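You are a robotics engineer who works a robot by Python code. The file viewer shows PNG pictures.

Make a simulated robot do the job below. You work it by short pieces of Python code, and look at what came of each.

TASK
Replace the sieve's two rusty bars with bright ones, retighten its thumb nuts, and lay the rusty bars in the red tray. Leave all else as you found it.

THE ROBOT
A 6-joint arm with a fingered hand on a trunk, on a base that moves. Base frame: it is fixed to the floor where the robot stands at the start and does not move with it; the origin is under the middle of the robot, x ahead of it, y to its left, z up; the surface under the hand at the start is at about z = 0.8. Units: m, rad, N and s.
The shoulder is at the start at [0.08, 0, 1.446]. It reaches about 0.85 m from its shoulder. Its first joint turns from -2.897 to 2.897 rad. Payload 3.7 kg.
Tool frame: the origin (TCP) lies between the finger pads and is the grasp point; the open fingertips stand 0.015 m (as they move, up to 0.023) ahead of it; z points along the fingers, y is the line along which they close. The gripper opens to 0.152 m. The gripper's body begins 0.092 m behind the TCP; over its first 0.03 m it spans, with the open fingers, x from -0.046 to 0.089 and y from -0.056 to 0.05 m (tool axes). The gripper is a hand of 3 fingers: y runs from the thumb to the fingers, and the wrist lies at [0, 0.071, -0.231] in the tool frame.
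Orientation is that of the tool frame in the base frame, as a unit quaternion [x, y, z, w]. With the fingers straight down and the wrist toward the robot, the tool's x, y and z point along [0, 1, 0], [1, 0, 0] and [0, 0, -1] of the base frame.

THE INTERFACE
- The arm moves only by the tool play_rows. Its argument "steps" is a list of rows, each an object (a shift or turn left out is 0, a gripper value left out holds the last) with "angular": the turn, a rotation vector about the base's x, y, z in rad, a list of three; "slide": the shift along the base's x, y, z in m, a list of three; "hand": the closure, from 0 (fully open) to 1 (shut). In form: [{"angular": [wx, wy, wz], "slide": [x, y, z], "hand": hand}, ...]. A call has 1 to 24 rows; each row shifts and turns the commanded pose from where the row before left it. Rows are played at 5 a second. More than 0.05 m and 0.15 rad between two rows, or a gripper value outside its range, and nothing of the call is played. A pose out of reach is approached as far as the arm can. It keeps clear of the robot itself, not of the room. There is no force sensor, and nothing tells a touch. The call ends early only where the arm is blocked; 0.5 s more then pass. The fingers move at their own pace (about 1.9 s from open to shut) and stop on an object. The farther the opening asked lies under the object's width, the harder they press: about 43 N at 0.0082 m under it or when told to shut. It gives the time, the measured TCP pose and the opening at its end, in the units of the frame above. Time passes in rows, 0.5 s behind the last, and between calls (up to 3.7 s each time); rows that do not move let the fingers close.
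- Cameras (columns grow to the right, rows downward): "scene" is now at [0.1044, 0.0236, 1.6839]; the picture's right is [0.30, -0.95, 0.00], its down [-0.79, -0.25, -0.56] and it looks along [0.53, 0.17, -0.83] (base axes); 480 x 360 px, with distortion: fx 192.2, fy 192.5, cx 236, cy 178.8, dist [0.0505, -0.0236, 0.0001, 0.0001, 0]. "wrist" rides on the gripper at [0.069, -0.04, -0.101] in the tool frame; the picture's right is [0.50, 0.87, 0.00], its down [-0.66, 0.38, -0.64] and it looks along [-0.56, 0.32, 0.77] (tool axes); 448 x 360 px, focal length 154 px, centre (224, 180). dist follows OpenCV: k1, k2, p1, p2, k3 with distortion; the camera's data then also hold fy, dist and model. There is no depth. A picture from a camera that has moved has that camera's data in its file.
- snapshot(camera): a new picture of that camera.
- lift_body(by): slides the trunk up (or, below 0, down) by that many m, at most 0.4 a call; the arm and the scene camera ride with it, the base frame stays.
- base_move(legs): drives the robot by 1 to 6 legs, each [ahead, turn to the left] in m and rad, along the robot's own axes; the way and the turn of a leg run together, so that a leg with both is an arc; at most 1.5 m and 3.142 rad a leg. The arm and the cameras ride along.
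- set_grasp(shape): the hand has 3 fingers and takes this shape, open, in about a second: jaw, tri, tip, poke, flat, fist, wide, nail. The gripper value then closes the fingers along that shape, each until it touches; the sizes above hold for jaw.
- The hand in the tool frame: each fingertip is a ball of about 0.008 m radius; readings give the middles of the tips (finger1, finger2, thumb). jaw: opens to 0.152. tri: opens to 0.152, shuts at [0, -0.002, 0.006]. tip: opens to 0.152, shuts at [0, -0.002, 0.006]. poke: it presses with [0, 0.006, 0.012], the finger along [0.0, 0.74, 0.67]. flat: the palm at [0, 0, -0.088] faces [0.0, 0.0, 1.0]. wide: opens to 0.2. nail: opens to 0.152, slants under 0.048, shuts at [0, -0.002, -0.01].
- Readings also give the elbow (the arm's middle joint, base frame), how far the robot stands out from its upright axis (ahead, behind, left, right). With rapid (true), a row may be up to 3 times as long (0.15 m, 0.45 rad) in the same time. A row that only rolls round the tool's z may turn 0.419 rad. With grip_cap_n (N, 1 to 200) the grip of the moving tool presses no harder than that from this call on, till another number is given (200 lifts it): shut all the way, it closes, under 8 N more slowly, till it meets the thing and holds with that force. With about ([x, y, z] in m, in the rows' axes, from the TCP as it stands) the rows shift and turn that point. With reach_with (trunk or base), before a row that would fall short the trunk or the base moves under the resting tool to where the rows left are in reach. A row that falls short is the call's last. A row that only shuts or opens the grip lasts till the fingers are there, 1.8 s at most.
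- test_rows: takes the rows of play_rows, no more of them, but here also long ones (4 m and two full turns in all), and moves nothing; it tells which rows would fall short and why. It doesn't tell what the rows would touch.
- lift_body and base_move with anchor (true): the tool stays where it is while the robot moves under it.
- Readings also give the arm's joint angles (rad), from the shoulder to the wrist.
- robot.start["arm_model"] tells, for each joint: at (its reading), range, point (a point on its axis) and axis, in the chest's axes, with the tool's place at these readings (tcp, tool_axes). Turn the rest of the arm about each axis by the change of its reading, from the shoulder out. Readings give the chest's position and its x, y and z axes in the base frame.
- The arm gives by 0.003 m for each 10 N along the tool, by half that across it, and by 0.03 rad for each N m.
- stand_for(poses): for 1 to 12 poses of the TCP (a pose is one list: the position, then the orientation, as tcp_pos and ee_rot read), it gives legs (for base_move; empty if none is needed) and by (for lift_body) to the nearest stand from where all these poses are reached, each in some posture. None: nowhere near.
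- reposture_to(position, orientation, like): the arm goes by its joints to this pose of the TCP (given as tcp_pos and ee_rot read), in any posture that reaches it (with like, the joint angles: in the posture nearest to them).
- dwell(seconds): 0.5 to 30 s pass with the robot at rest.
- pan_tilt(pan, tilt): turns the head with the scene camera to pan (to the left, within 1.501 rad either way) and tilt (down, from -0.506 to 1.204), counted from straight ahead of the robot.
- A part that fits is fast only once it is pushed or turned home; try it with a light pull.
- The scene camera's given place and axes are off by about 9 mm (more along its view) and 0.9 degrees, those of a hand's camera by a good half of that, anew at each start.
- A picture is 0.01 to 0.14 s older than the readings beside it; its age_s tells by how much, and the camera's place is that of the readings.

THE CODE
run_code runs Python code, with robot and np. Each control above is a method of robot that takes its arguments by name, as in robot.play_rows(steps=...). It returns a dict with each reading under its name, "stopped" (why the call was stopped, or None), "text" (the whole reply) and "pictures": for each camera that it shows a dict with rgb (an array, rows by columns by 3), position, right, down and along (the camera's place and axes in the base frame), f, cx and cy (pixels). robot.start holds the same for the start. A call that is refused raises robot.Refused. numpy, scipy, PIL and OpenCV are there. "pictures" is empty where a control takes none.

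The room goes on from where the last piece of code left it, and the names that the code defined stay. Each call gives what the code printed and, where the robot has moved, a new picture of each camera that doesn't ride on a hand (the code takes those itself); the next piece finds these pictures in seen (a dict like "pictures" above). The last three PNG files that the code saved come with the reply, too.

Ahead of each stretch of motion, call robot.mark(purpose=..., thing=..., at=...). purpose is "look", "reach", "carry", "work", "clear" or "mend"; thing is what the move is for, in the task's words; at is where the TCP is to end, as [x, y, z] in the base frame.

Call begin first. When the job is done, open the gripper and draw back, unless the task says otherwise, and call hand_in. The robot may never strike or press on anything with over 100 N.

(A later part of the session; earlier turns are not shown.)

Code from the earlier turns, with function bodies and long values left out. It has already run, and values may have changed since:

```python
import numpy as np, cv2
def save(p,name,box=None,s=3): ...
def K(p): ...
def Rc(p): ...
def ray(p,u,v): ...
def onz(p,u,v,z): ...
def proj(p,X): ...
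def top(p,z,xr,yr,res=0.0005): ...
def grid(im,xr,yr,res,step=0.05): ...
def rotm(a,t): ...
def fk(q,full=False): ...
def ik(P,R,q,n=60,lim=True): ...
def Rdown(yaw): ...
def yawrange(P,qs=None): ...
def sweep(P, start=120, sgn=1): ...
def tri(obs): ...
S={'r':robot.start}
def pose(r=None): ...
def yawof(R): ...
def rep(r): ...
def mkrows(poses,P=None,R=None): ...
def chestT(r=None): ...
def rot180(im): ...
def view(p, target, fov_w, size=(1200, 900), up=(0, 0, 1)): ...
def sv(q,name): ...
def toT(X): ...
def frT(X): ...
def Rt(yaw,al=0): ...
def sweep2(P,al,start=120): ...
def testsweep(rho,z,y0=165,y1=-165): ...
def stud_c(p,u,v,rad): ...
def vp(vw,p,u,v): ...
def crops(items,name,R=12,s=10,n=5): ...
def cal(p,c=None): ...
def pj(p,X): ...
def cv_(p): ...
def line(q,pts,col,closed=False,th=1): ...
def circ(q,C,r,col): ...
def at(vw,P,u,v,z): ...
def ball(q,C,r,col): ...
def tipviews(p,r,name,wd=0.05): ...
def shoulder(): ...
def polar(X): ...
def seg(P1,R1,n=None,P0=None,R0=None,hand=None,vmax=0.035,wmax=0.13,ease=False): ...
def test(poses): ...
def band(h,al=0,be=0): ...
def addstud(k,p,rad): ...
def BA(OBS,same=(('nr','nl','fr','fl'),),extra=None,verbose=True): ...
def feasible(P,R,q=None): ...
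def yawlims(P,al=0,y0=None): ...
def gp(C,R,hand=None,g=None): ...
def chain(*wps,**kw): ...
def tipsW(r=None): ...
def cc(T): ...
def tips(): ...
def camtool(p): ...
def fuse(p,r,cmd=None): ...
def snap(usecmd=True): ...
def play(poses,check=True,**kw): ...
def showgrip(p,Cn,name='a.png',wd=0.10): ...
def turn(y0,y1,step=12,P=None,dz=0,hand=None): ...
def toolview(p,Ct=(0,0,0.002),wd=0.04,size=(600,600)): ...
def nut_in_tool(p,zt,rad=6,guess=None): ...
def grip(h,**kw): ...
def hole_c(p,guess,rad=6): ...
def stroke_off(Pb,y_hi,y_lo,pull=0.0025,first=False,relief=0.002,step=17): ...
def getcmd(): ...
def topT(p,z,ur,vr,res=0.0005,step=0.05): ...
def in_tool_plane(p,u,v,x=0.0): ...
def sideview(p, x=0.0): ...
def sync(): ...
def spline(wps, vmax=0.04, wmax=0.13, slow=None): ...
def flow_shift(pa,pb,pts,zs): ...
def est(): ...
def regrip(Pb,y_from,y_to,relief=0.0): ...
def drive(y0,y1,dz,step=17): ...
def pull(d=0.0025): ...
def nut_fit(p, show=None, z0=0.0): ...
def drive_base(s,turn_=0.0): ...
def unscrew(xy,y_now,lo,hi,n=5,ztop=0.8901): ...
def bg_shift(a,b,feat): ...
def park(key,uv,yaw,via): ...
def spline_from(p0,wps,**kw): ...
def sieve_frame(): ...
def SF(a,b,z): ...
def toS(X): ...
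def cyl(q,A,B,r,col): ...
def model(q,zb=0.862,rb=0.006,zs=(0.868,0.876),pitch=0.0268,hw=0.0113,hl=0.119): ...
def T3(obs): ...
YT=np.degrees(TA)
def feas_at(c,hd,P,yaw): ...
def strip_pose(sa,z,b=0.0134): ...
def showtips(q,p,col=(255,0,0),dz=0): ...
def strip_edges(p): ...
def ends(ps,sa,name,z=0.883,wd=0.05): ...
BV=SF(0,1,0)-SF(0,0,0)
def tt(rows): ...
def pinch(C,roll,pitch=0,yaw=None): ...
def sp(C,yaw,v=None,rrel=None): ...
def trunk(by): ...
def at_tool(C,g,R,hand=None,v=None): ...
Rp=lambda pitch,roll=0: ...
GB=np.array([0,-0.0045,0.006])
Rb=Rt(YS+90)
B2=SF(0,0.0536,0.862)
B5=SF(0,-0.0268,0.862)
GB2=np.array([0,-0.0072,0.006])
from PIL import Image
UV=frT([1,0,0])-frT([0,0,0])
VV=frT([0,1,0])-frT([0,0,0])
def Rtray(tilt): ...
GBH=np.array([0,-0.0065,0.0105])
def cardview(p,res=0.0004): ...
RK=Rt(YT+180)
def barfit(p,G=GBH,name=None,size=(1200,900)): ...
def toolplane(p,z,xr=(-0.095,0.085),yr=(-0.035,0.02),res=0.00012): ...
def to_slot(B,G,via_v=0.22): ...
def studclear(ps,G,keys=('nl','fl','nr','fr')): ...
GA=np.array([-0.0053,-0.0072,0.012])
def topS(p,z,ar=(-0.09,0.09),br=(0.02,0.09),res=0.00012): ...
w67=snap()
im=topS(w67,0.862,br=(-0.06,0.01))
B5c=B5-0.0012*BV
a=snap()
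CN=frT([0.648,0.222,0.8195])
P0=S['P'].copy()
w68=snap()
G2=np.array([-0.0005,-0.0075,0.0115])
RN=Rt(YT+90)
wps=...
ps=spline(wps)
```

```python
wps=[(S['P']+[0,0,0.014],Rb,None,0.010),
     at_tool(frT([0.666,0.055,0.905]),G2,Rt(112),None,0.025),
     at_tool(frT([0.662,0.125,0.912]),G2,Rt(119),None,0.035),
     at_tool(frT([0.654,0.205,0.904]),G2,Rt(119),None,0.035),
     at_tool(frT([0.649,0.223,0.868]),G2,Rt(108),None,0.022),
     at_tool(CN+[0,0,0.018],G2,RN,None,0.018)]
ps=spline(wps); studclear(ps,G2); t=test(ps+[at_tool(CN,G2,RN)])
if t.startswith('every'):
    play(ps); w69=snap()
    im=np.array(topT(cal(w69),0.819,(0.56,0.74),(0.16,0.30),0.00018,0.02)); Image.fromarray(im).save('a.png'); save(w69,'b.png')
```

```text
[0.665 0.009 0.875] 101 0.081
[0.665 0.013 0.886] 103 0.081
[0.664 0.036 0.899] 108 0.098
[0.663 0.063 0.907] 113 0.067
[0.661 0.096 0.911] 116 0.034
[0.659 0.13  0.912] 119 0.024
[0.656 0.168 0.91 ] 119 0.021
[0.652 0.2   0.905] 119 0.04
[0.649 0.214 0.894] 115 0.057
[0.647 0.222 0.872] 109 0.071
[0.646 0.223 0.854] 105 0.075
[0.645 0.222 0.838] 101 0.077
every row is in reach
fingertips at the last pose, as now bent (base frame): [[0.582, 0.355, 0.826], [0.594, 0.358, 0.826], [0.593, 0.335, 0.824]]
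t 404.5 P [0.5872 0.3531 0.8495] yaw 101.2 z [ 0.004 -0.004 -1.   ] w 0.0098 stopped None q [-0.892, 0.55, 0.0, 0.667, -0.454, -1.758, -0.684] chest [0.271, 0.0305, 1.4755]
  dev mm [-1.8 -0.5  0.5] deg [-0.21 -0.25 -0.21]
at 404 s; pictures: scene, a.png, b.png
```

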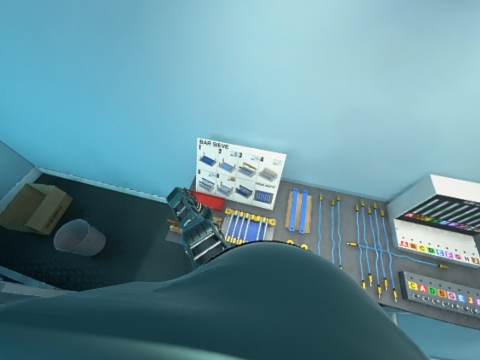

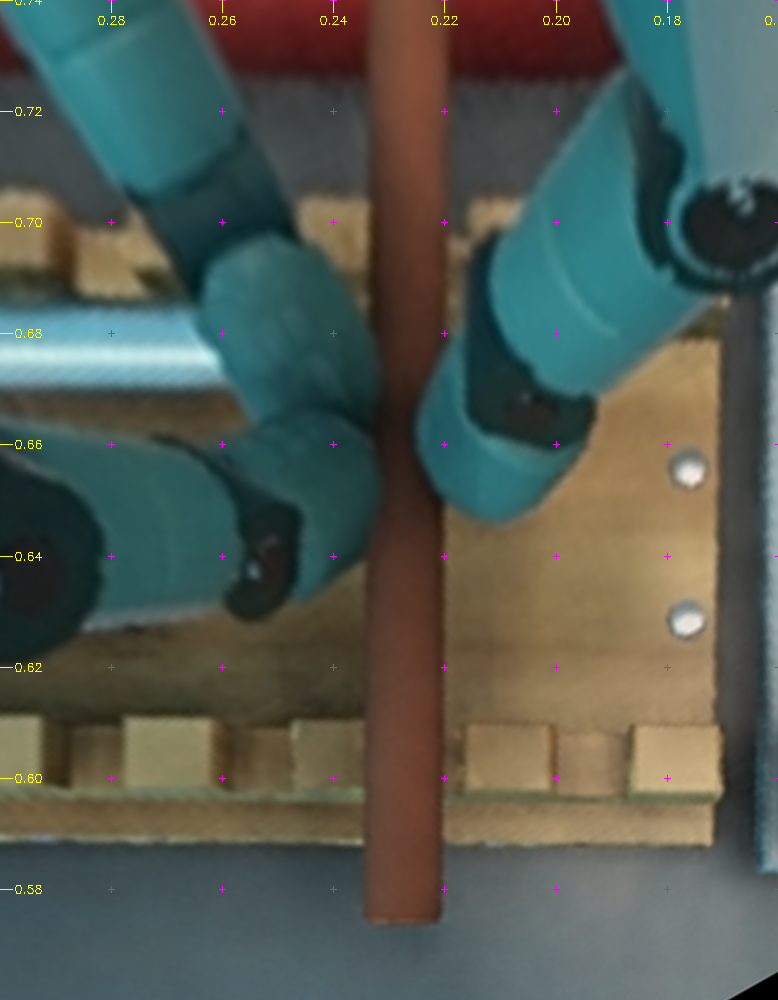

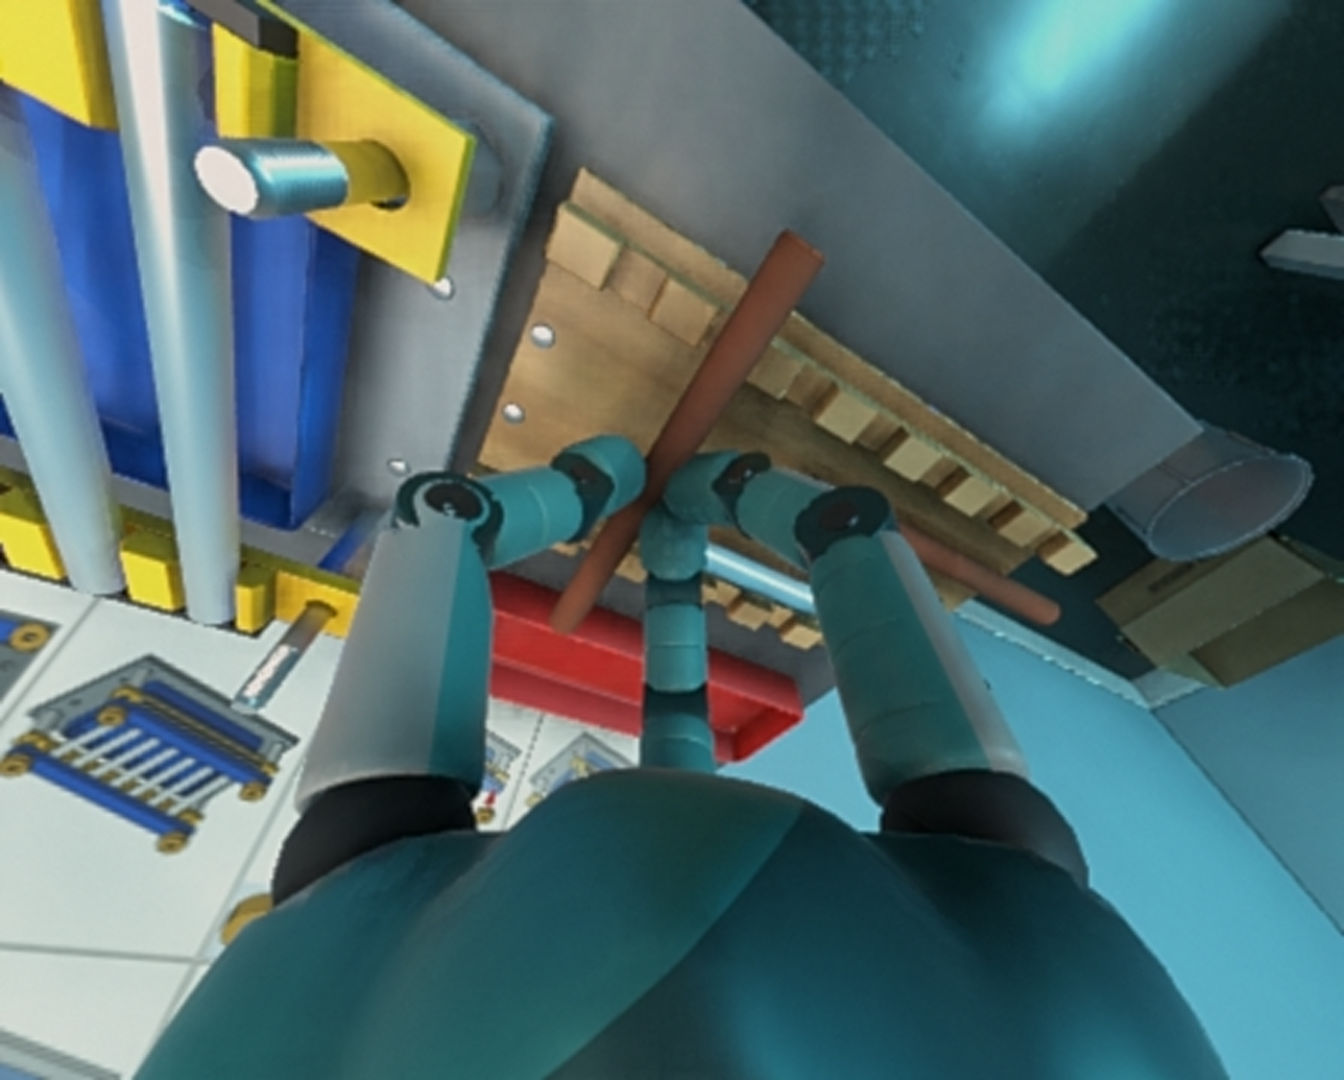

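```python
CN=frT([0.648,0.2233,0.8190])
play([at_tool(CN+[0,0,dz],G2,RN) for dz in (0.011,0.005,0.0015,0.0)])
a=snap()
robot.mark(purpose='clear',thing='rusty bar (right one)',at=(S['P']+[0,0,0.03]).tolist())
grip(0.85); tips(); w70=snap()
Image.fromarray(np.hstack([np.array(topT(cal(x),0.819,(0.56,0.74),(0.16,0.30),0.00018,0.02)) for x in (a,w70)])).save('a.png')
```

```text
t 405.6 P [0.5901 0.3542 0.8307] yaw 101.2 z [ 0.004 -0.002 -1.   ] w 0.0098 stopped None q [-0.892, 0.688, 0.0, 0.302, -0.445, -1.553, -0.586] chest [0.2708, 0.0304, 1.4755]
  dev mm [ 1.4 -0.6  0.2] deg [-0.09 -0.24 -0.21]
t 406.7 P [0.5896 0.354  0.8308] yaw 101.2 z [ 0.004 -0.004 -1.   ] w 0.0237 stopped None q [-0.894, 0.686, 0.0, 0.304, -0.445, -1.555, -0.586] chest [0.2707, 0.0302, 1.4755]
  dev mm [ 0.9 -0.8  0.3] deg [-0.21 -0.25 -0.21]
tips [[0.0182, 0.0104, 0.0053], [-0.0177, 0.0098, 0.006], [-0.0001, -0.0196, 0.0057]] centre tool (array([0.0004, 0.0007, 0.0057]), np.float64(0.02027823383484987)) world [0.5891 0.3546 0.8251]
at 407 s; pictures: scene, a.png
```

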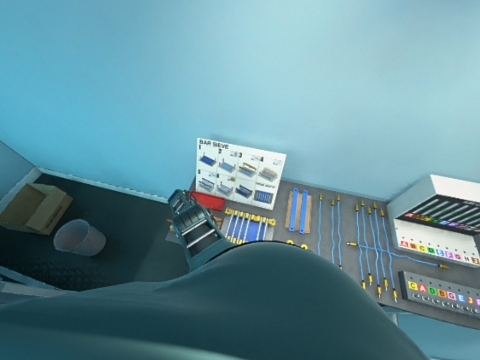

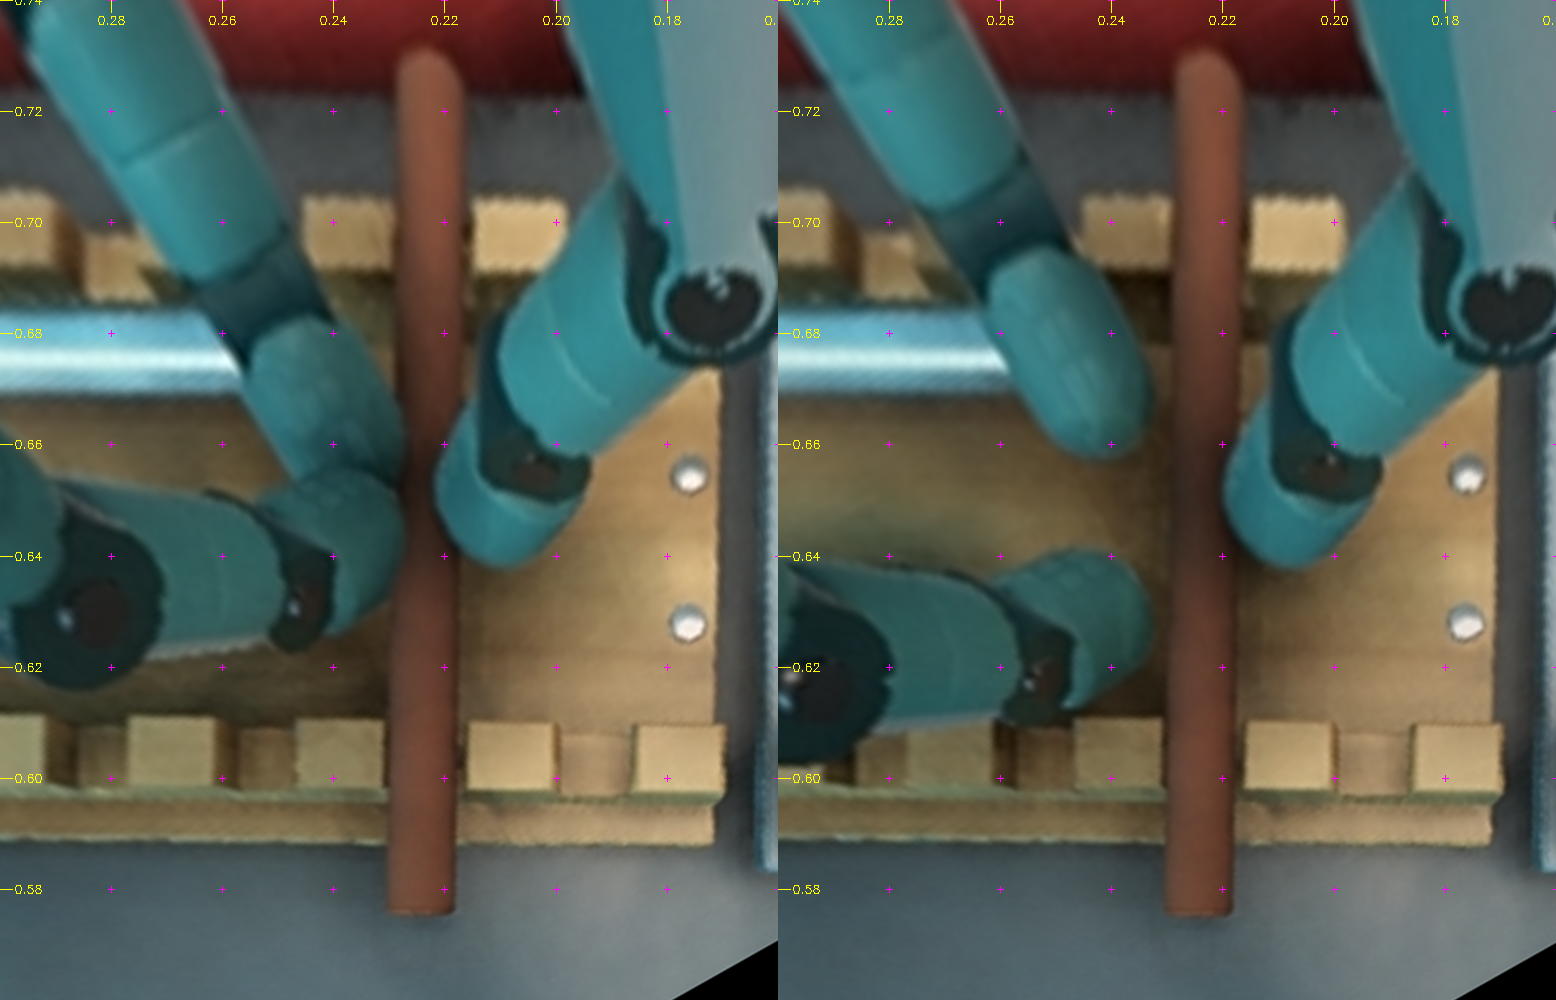

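```python
FM=np.array([0,0.0178,0.006])   # middle between the two finger balls at hand 0.63 (estimate)
R10=Rtray(11)
FB=frT([0.6875,0.3125,0.8255])
robot.mark(purpose='reach',thing='bright bar (second)',at=at_tool(FB,FM,R10)[0].tolist())
wps=[(S['P']+[0,0,0.022],RN,None,0.012),
     (frT([0.660,0.262,0.872]),Rt(128),0.85,0.03),
     at_tool(FB+[0,0,0.036],FM,rotm(VV,np.radians(-8))@Rt(178),0.63),
     at_tool(FB+[0,0,0.016],FM,R10,0.63,0.015)]
ps=spline(wps); t=test(ps+[at_tool(FB,FM,R10),at_tool(FB-0.035*UV-0.015*VV-[0,0,0.007],FM,R10)])
if t.startswith('every'):
    play(ps); tips(); print([toT(x).round(4) for x in tipsW()]); w71=snap()
    def topTips(p,z,ur=(0.60,0.74),vr=(0.22,0.42),res=0.00015):
        im=np.array(topT(cal(p),z,ur,vr,res,0.02))
        for t in p['tool'][0]+p['tips']@p['tool'][1].T:
            s=toT(t); cv2.circle(im,(int((vr[1]-s[1])/res),int((ur[1]-s[0])/res)),int(0.008/res),(255,0,0),1)
        return im
    Image.fromarray(topTips(w71,0.817)).save('a.png'); save(w71,'b.png')
```

```text
every row is in reach
fingertips at the last pose, as now bent (base frame): [[0.591, 0.405, 0.82], [0.584, 0.439, 0.82], [0.616, 0.429, 0.826]]
t 410.1 P [0.6268 0.447  0.8513] yaw -168.6 z [ 0.19   0.04  -0.981] w 0.0559 stopped None q [-1.014, 0.452, 0.0, 0.777, -0.965, -0.892, -1.669] chest [0.2706, 0.0303, 1.4755]
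  dev mm [-0.9  0.9  0.5] deg [ 0.14 -0.16 -0.03]
tips [[0.0309, 0.0182, 0.0062], [-0.0319, 0.018, 0.0064], [0.0, -0.0363, 0.0057]] centre tool (array([-0.0004, -0.    ,  0.0061]), np.float64(0.03626315404991225)) world [0.6275 0.4476 0.8453]
[array([0.6864, 0.2827, 0.8416]), array([0.6867, 0.3455, 0.8416]), array([0.7398, 0.3135, 0.8528])]
at 410 s; pictures: scene, a.png, b.png
```

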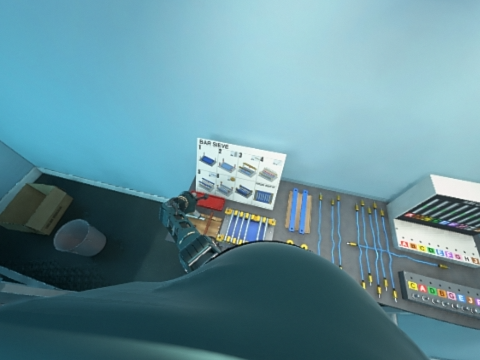

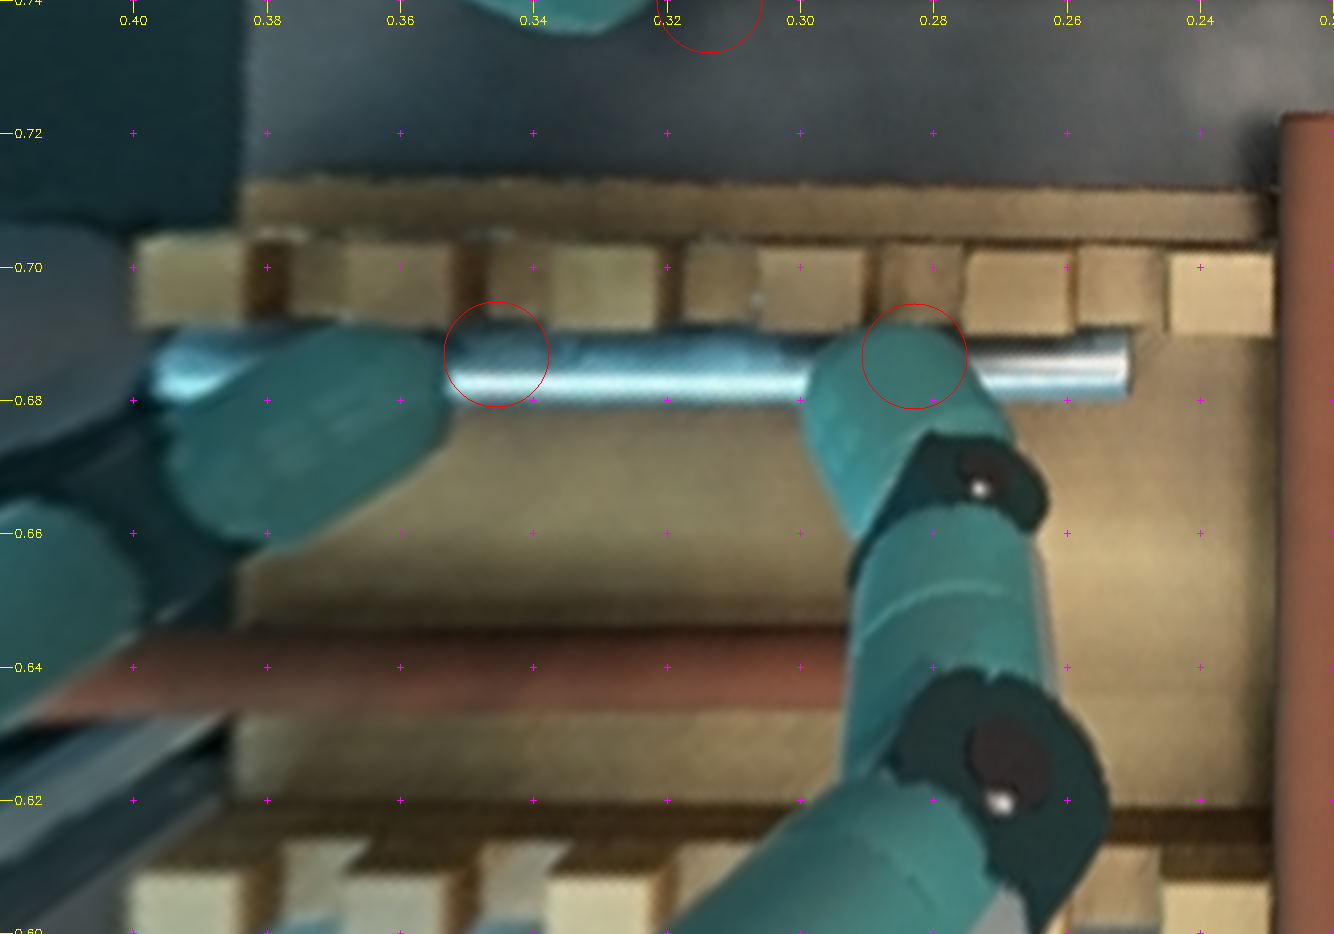

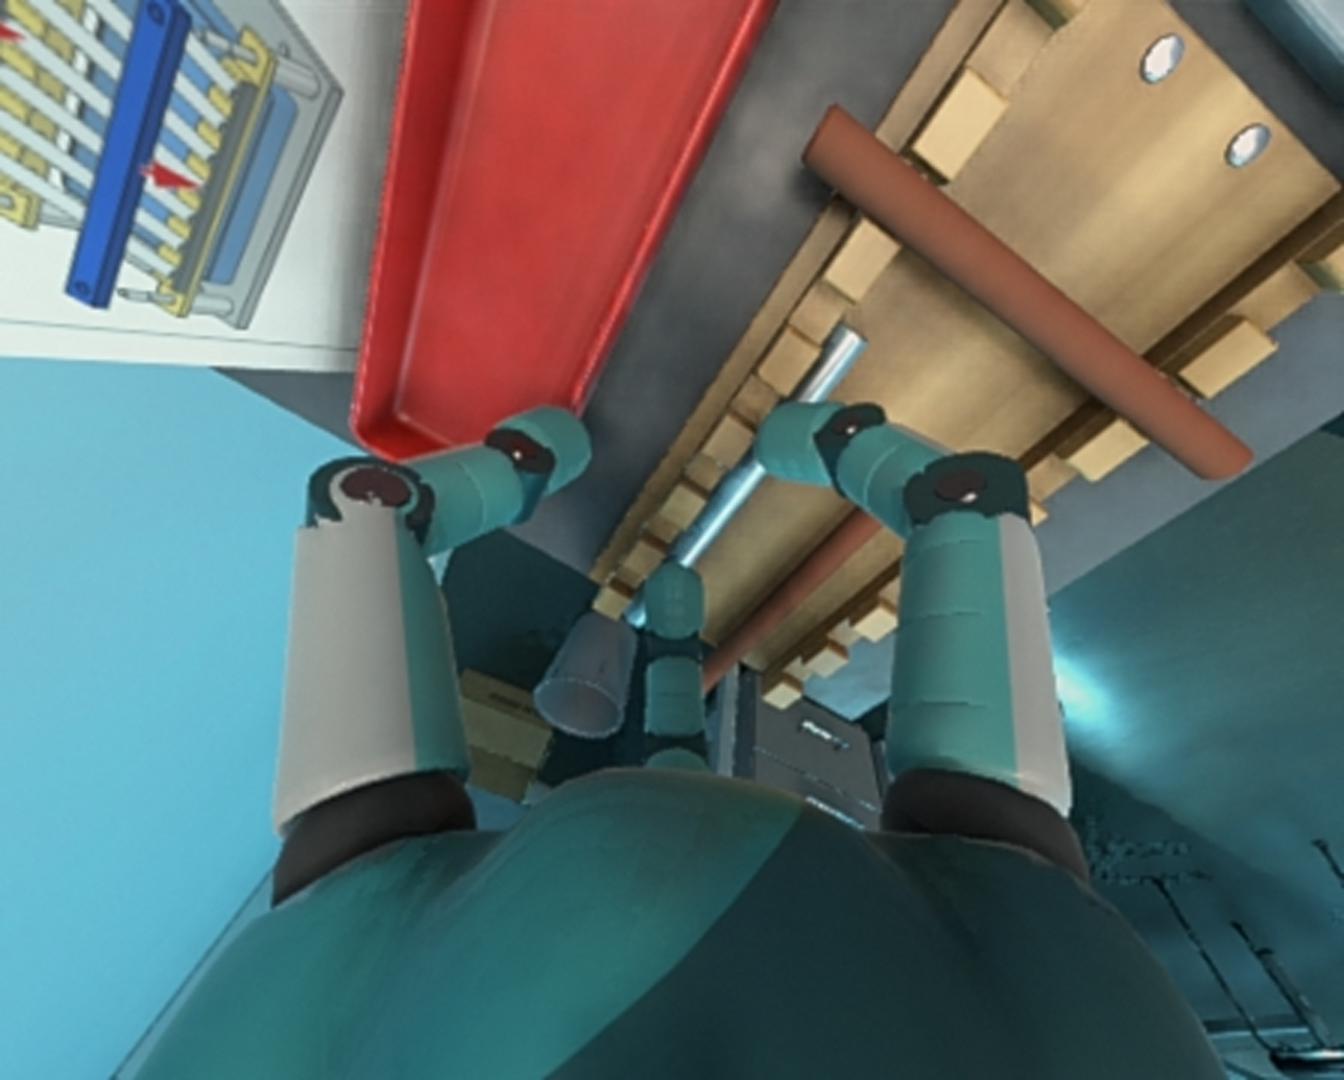

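```python
def fb(u,v,z,R=R10): return at_tool(frT([u,v,z]),FM,R)
play([fb(0.688,0.3125,z) for z in (0.834,0.829,0.826,0.8242)]); print([toT(x).round(4) for x in tipsW()])
a=snap()
robot.mark(purpose='work',thing='bright bar (second), rolled off the rail',at=fb(0.655,0.2975,0.82)[0].tolist())
play([fb(u,0.3125,z) for u,z in ((0.6865,0.8243),(0.6845,0.8245),(0.682,0.8247),(0.6795,0.8248))]); print([toT(x).round(4) for x in tipsW()])
b=snap()
Image.fromarray(np.vstack([topTips(x,0.810,ur=(0.62,0.71)) for x in (a,b)])).save('a.png')
```

```text
t 411.1 P [0.6268 0.4464 0.8375] yaw -168.6 z [ 0.189  0.039 -0.981] w 0.0565 stopped None q [-1.014, 0.515, 0.0, 0.592, -1.052, -0.824, -1.536] chest [0.2698, 0.0295, 1.4767]
  dev mm [-1.4  0.2  4. ] deg [ 0.05 -0.09 -0.03]
[array([0.6863, 0.2821, 0.8279]), array([0.6867, 0.344 , 0.8281]), array([0.7397, 0.313 , 0.8389])]
t 412.2 P [0.6195 0.4457 0.836 ] yaw -168.7 z [ 0.192  0.04  -0.98 ] w 0.0554 stopped None q [-1.028, 0.485, 0.0, 0.651, -1.033, -0.852, -1.557] chest [0.2706, 0.0294, 1.4756]
  dev mm [-0.4  1.2  1.9] deg [ 0.16 -0.32 -0.12]
[array([0.679 , 0.2829, 0.8263]), array([0.6795, 0.3448, 0.8266]), array([0.7324, 0.3137, 0.8376])]
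at 412 s; pictures: scene, a.png
```

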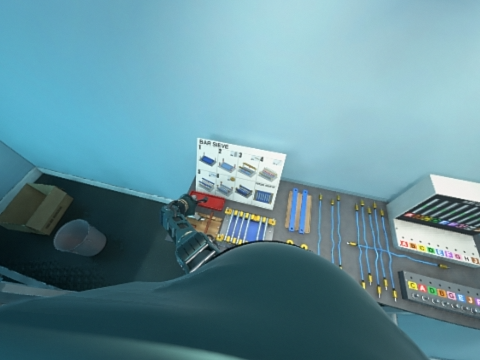

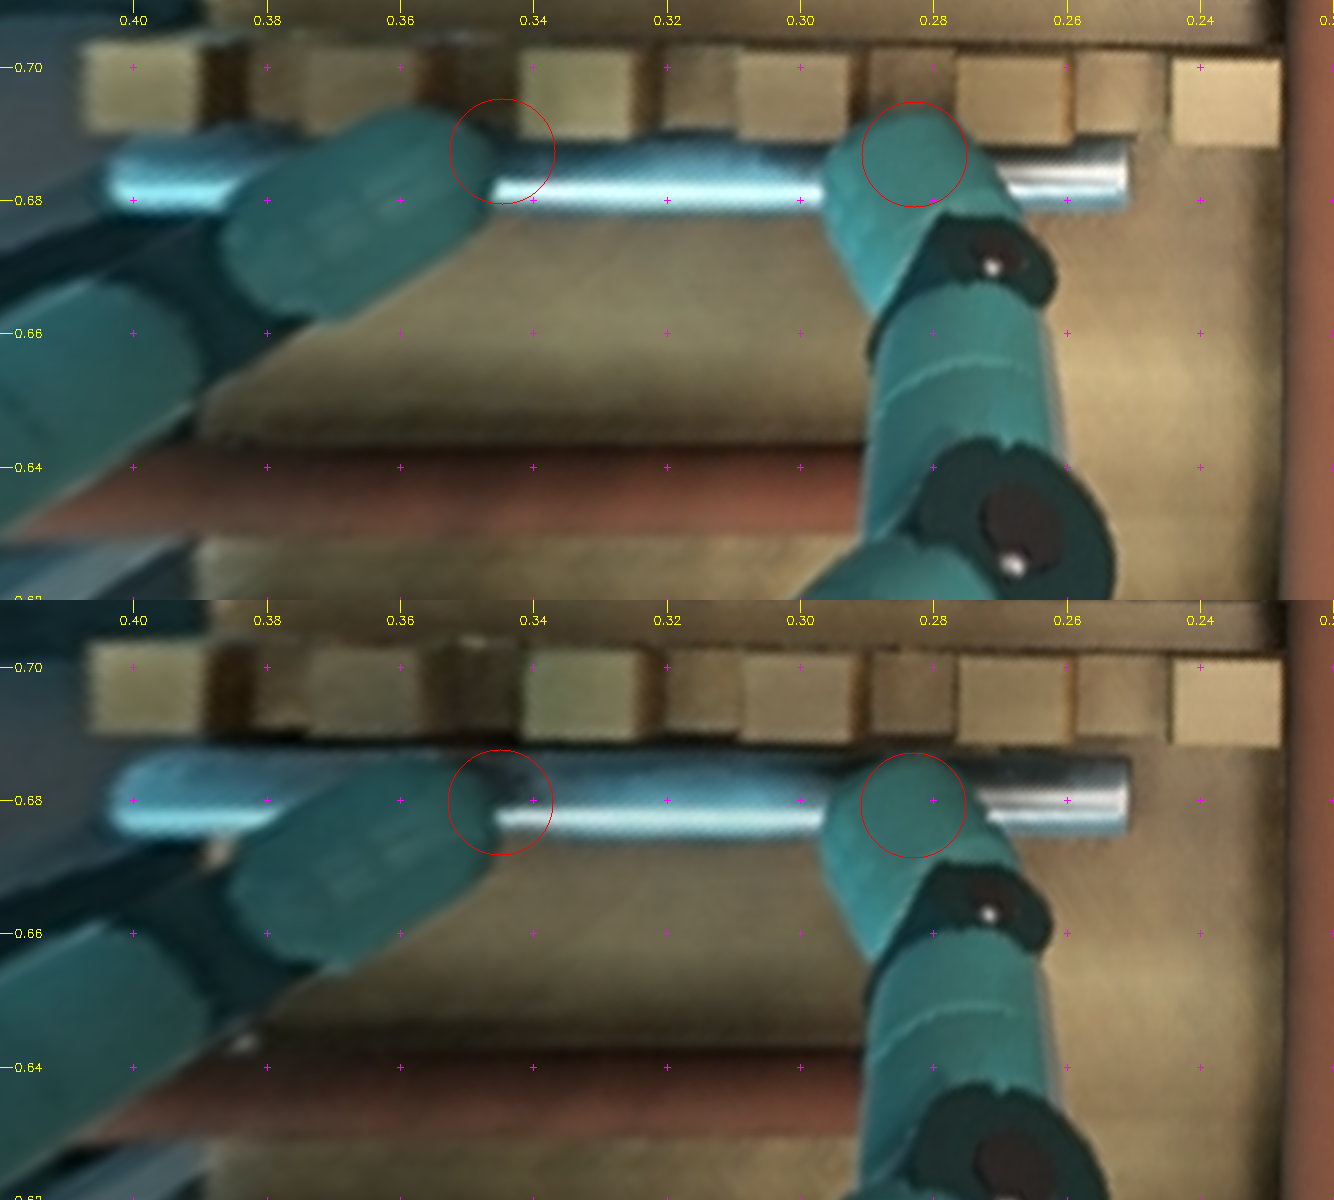

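```python
play([fb(0.6803,v,0.8243) for v in (0.311,0.3075,0.3035,0.2995,0.2965)]); print([toT(x).round(4) for x in tipsW()])
a=snap()
Image.fromarray(topTips(a,0.810,ur=(0.62,0.71))).save('a.png')
```

```text
t 413.7 P [0.6238 0.4315 0.8375] yaw -168.7 z [ 0.189  0.046 -0.981] w 0.0552 stopped None q [-1.005, 0.419, 0.0, 0.775, -0.99, -0.86, -1.63] chest [0.2706, 0.0298, 1.4756]
  dev mm [-0.   2.5  3.9] deg [ 0.47 -0.12 -0.09]
[array([0.6804, 0.2682, 0.8276]), array([0.6799, 0.3317, 0.8274]), array([0.7338, 0.2989, 0.839 ])]
at 414 s; pictures: scene, a.png
```

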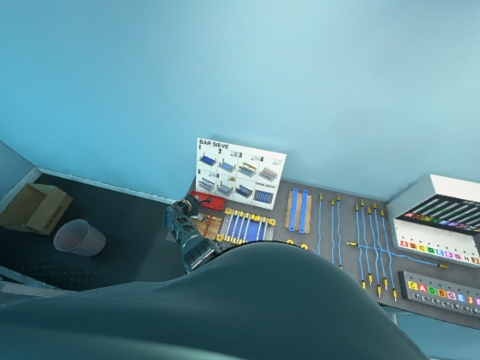

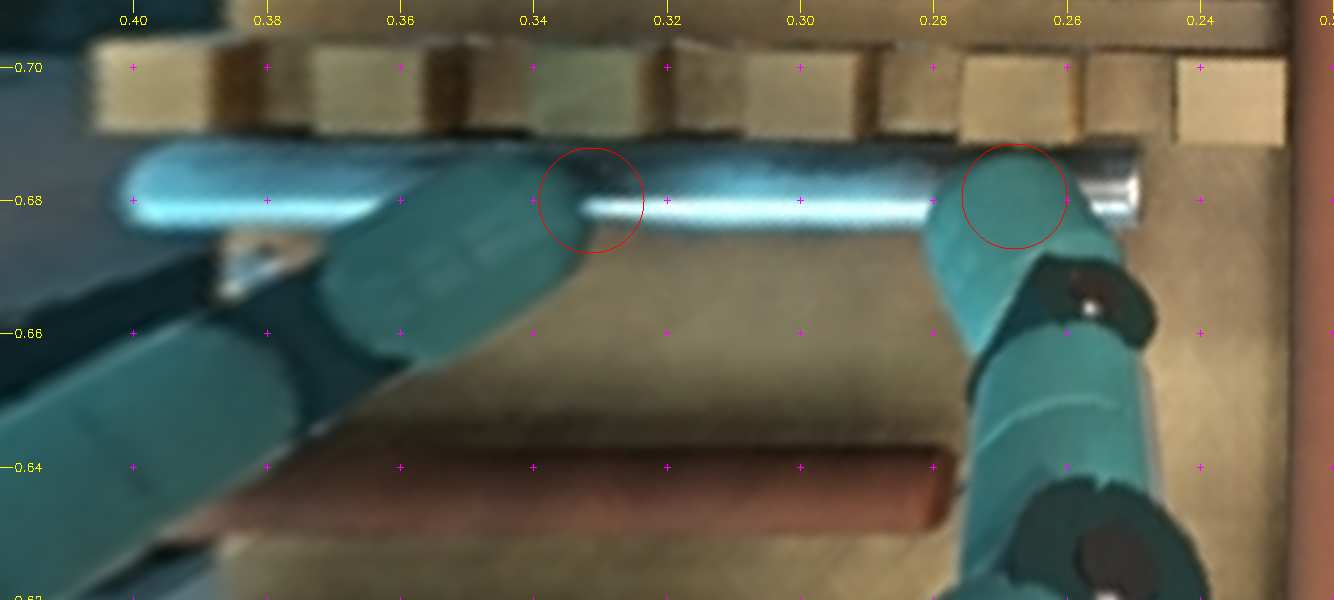

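```python
def stroke(uB,f0,f1,v,n,RR=0.0168,press=0.002):
    out=[]
    for f in np.radians(np.linspace(f0,f1,n+1)):
        s=RR*(np.radians(f0)-f); out.append(fb(uB-s+RR*np.sin(f),v,0.810+RR*np.cos(f)-press))
    return out,uB-RR*np.radians(f0-f1)
ps,uB=stroke(0.682,-6,-36,0.2965,5); print(uB)
play(ps[1:]); print([toT(x).round(4) for x in tipsW()])
a=snap()
Image.fromarray(topTips(a,0.810,ur=(0.62,0.71))).save('a.png')
```

```text
0.6732035405699486
t 415.8 P [0.6079 0.427  0.8316] yaw -168.7 z [ 0.187  0.037 -0.982] w 0.056 stopped None q [-1.042, 0.379, 0.0, 0.817, -0.991, -0.894, -1.614] chest [0.2717, 0.031, 1.4757]
  dev mm [0.7 1.4 0.7] deg [-0.03 -0.01 -0.13]
[array([0.6631, 0.2645, 0.8216]), array([0.6638, 0.3306, 0.8226]), array([0.7173, 0.2976, 0.8329])]
at 416 s; pictures: scene, a.png
```

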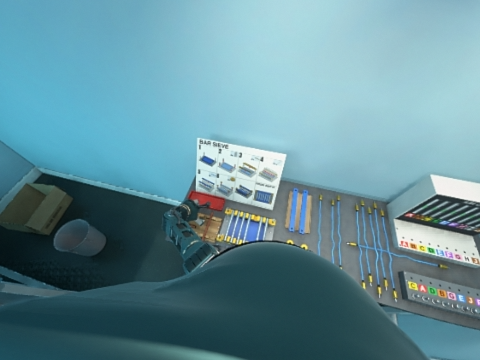

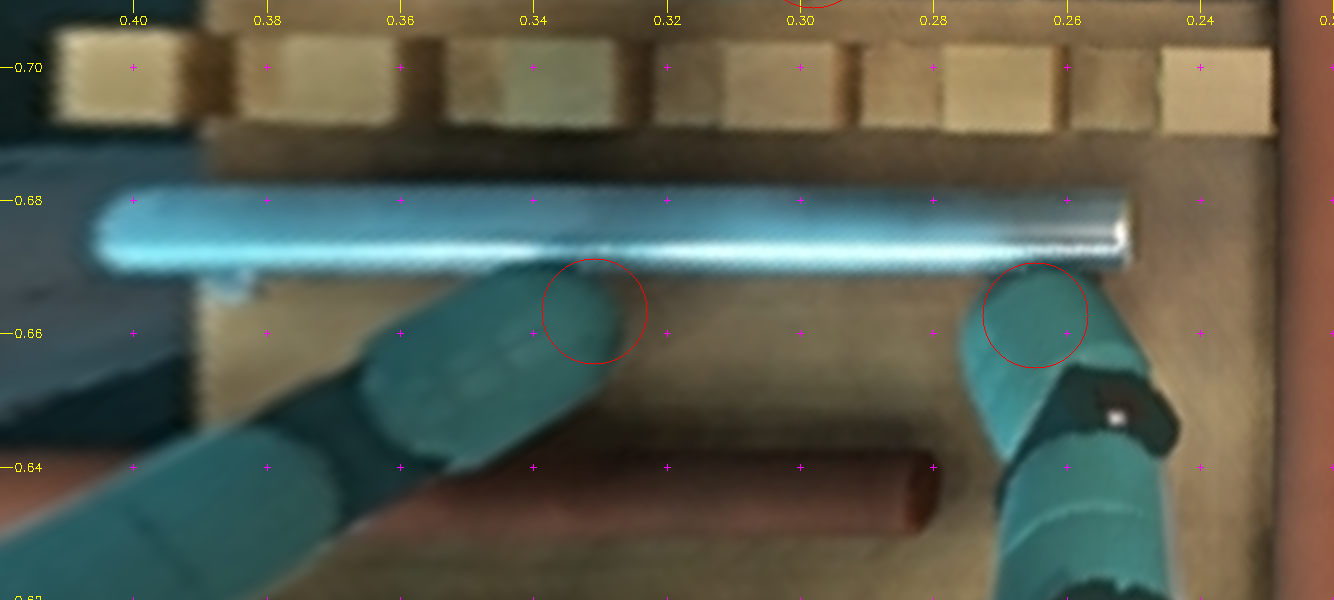

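```python
ps,uB=stroke(0.6757,19,-19,0.3135,7); print(uB)
play([fb(0.663,0.2975,0.827),fb(0.668,0.303,0.8305),fb(0.6775,0.311,0.8305),fb(0.6812,0.3135,0.8275)]+ps); print([toT(x).round(4) for x in tipsW()])
a=snap()
Image.fromarray(topTips(a,0.810,ur=(0.62,0.71))).save('a.png')
```

```text
0.6645578180552681
t 418.6 P [0.5996 0.4437 0.8331] yaw -168.7 z [ 0.19   0.04  -0.981] w 0.056 stopped None q [-1.072, 0.436, 0.0, 0.726, -1.014, -0.899, -1.557] chest [0.2711, 0.03, 1.4758]
  dev mm [-0.1  2.3 -0.1] deg [ 0.15 -0.16 -0.12]
[array([0.66  , 0.2854, 0.8235]), array([0.6596, 0.347 , 0.8238]), array([0.7125, 0.3157, 0.8345])]
at 419 s; pictures: scene, a.png
```

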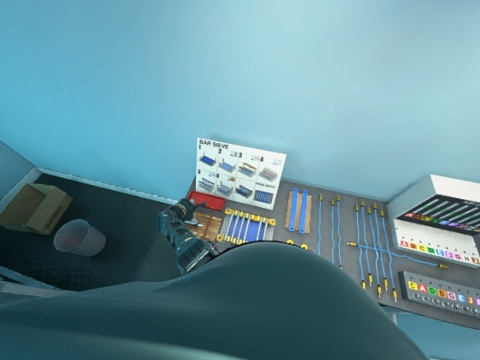

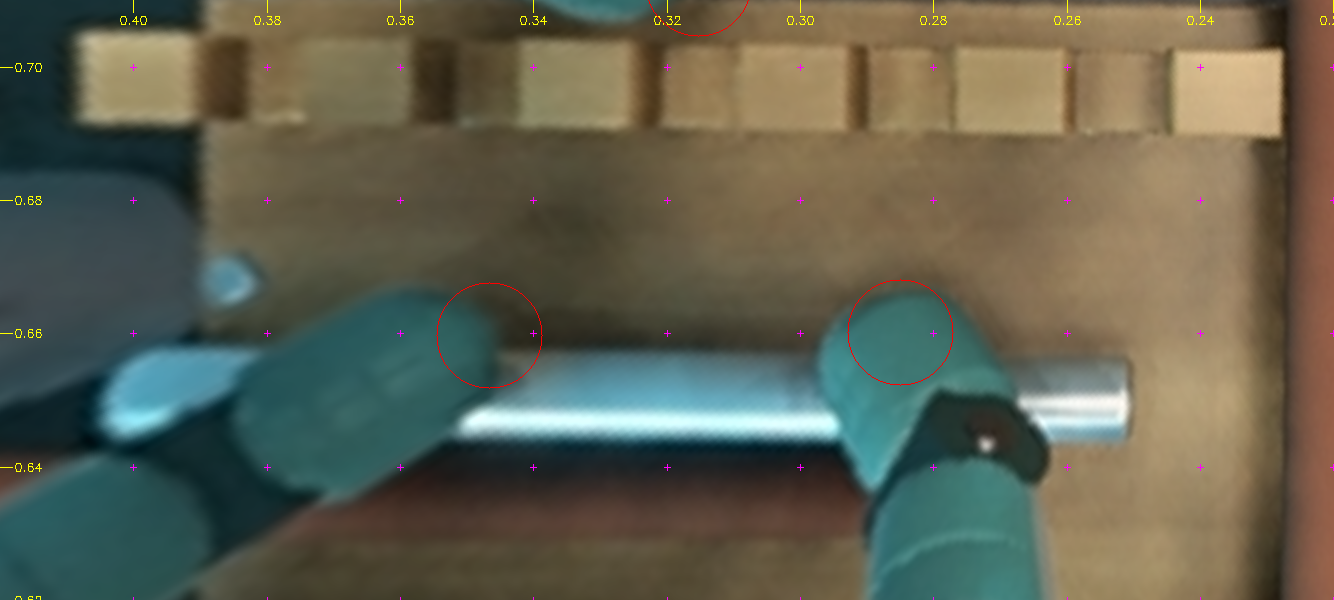

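```python
FG=np.array([0,0.0085,0.006])   # middle of the two finger balls at hand 0.865
def fg(u,v,z,h=None): return at_tool(frT([u,v,z]),FG,RK,h)
robot.mark(purpose='reach',thing='bright bar (second)',at=fg(0.650,0.321,0.8145)[0].tolist())
P1=fb(0.659,0.3145,0.833)
wps=[(P1[0],P1[1],0.63,0.008),fg(0.646,0.320,0.839,0.865),fg(0.6435,0.321,0.834,0.865)+(0.004,)]
play(spline(wps,wmax=0.06)); grip(0.865); tips(); print([toT(x).round(4) for x in tipsW()])
a=snap()
Image.fromarray(topTips(a,0.810,ur=(0.60,0.71))).save('a.png')
```

```text
t 420.4 P [0.5738 0.4445 0.8404] yaw -168.7 z [-0.     0.003 -1.   ] w 0.0207 stopped None q [-1.044, 0.447, 0.0, 0.815, -0.716, -0.967, -1.817] chest [0.271, 0.0303, 1.4758]
  dev mm [-1.4  0.4  0.4] deg [ 0.16  0.02 -0.18]
t 420.7 P [0.5741 0.4443 0.8403] yaw -168.7 z [-0.     0.003 -1.   ] w 0.0207 stopped None q [-1.044, 0.447, 0.0, 0.815, -0.716, -0.967, -1.817] chest [0.2712, 0.0303, 1.4758]
  dev mm [-1.1  0.2  0.3] deg [ 0.16  0.02 -0.18]
tips [[0.0162, 0.0088, 0.0062], [-0.0163, 0.0088, 0.0061], [-0.0006, -0.0194, 0.0064]] centre tool (array([-0.    , -0.0006,  0.0062]), np.float64(0.018784649258348347)) world [0.5747 0.4445 0.8341]
[array([0.6421, 0.3052, 0.8341]), array([0.6422, 0.3377, 0.8342]), array([0.6703, 0.3219, 0.8339])]
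at 421 s; pictures: scene, a.png
```

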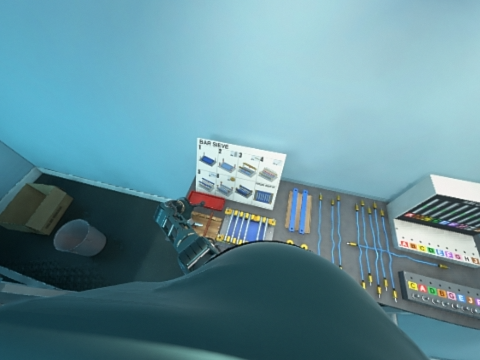

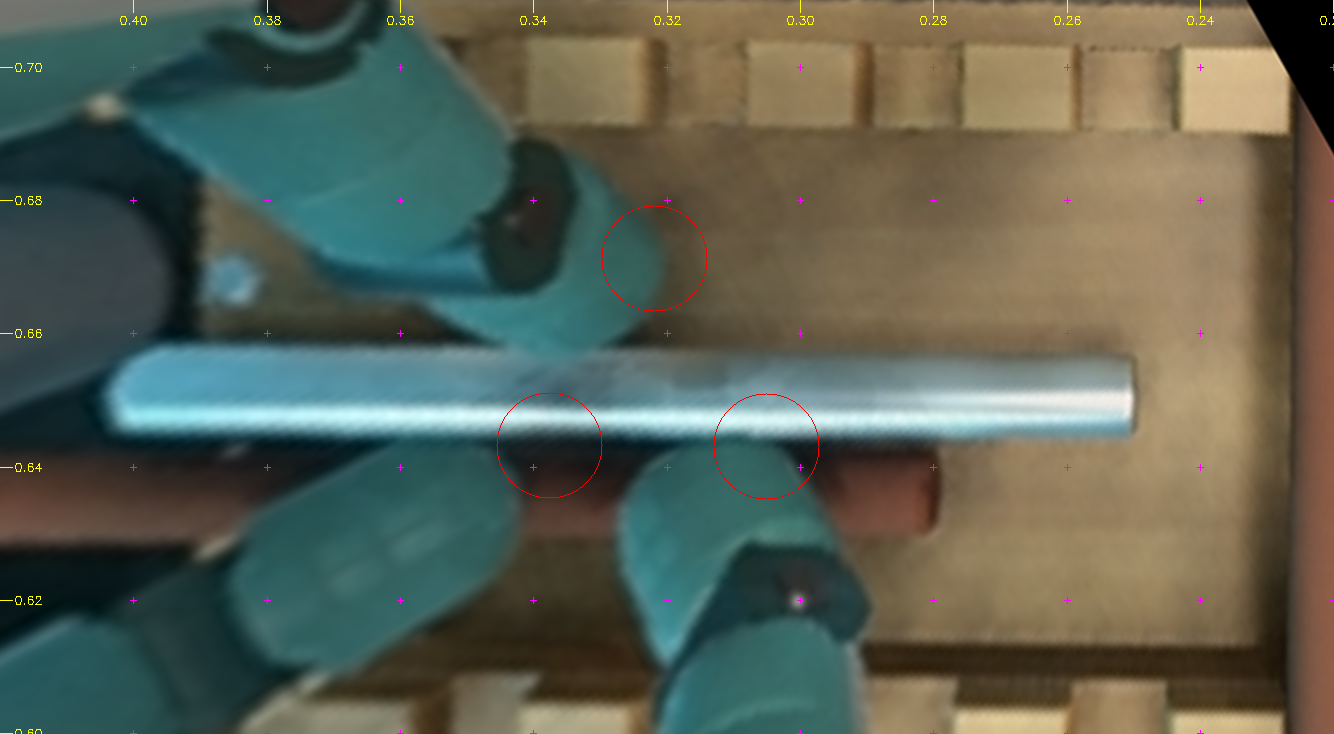

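```python
path=[(0.6435,0.829),(0.6437,0.826),(0.6446,0.8238),(0.6458,0.8218),(0.647,0.8198),(0.648,0.8178),(0.6486,0.8158),(0.6488,0.8142)]
play([fg(u,0.319,z) for u,z in path]); tips(); print([toT(x).round(4) for x in tipsW()])
a=snap()
Image.fromarray(topTips(a,0.810,ur=(0.60,0.71))).save('a.png')
```

```text
t 422.8 P [0.5799 0.4434 0.8224] yaw -168.7 z [ 0.001  0.002 -1.   ] w 0.0207 stopped None q [-1.03, 0.513, 0.0, 0.613, -0.784, -0.86, -1.712] chest [0.2709, 0.03, 1.4759]
  dev mm [-0.9  0.2  2.2] deg [ 0.09 -0.07 -0.18]
tips [[0.0162, 0.0088, 0.0062], [-0.0163, 0.0088, 0.0061], [-0.0006, -0.0194, 0.0064]] centre tool (array([-0.    , -0.0006,  0.0062]), np.float64(0.018784649258348347)) world [0.5805 0.4436 0.8162]
[array([0.6476, 0.3032, 0.8162]), array([0.6477, 0.3357, 0.8163]), array([0.6758, 0.3199, 0.816 ])]
at 423 s; pictures: scene, a.png
```

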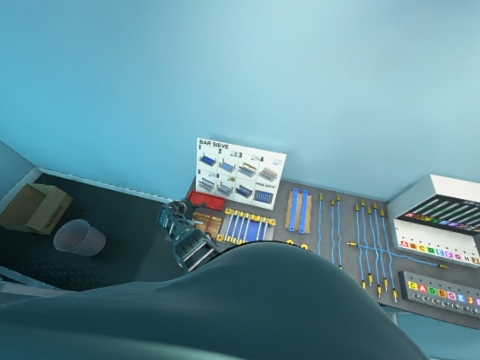

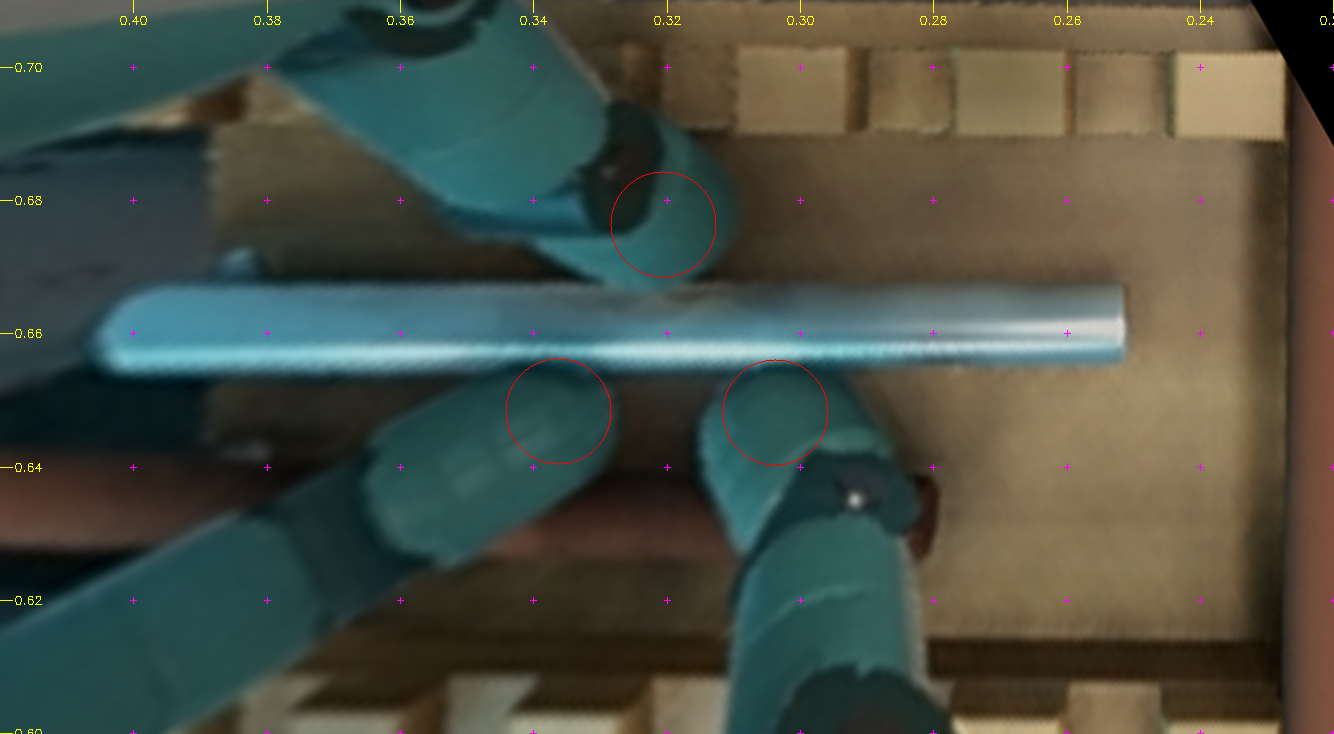

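```python
play([fg(0.6488,0.319,0.8135)]); grip(1.0,grip_cap_n=22); tips()
a=snap()
robot.mark(purpose='carry',thing='bright bar (second)',at=at_tool(B5,GA,Rb)[0].tolist())
P0=S['P'].copy()
play([(P0+[0,0,dz],RK,None) for dz in (0.0005,0.001,0.0017,0.0026,0.004,0.006,0.009,0.013)]); tips()
w72=snap()
Image.fromarray(np.vstack([toolplane(a,0.012),toolplane(w72,0.012)])).save('a.png')
```

```text
t 423.2 P [0.5799 0.4433 0.8223] yaw -168.7 z [ 0.001  0.002 -1.   ] w 0.0212 stopped None q [-1.03, 0.517, 0.0, 0.604, -0.787, -0.857, -1.707] chest [0.2689, 0.0306, 1.476]
  dev mm [-0.9  0.1  2.8] deg [ 0.09 -0.07 -0.18]
t 423.9 P [0.5808 0.4452 0.822 ] yaw -168.7 z [ 0.003  0.003 -1.   ] w 0.0129 stopped None q [-1.03, 0.517, 0.0, 0.606, -0.787, -0.857, -1.709] chest [0.2684, 0.0302, 1.4759]
  dev mm [-0.   2.   2.5] deg [ 0.18 -0.15 -0.18]
tips [[0.0115, 0.0063, 0.0071], [-0.0135, 0.0075, 0.0071], [0.0002, -0.0179, 0.0065]] centre tool (array([-0.0014, -0.0024,  0.0069]), np.float64(0.01559396489035424)) world [0.5829 0.4471 0.8151]
t 425.9 P [0.5807 0.4428 0.8323] yaw -168.8 z [ 0.001  0.002 -1.   ] w 0.009 stopped None q [-1.03, 0.471, 0.0, 0.737, -0.737, -0.92, -1.785] chest [0.2711, 0.0307, 1.4758]
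  dev mm [-0.1 -0.4 -0.2] deg [ 0.09 -0.07 -0.26]
tips [[0.0051, 0.003, 0.0046], [-0.0058, 0.0027, 0.005], [0.0002, -0.0168, 0.0065]] centre tool (array([-0.0001, -0.0062,  0.0054]), np.float64(0.01058491391231384)) world [0.5868 0.4441 0.8269]
at 426 s; pictures: scene, a.png
```

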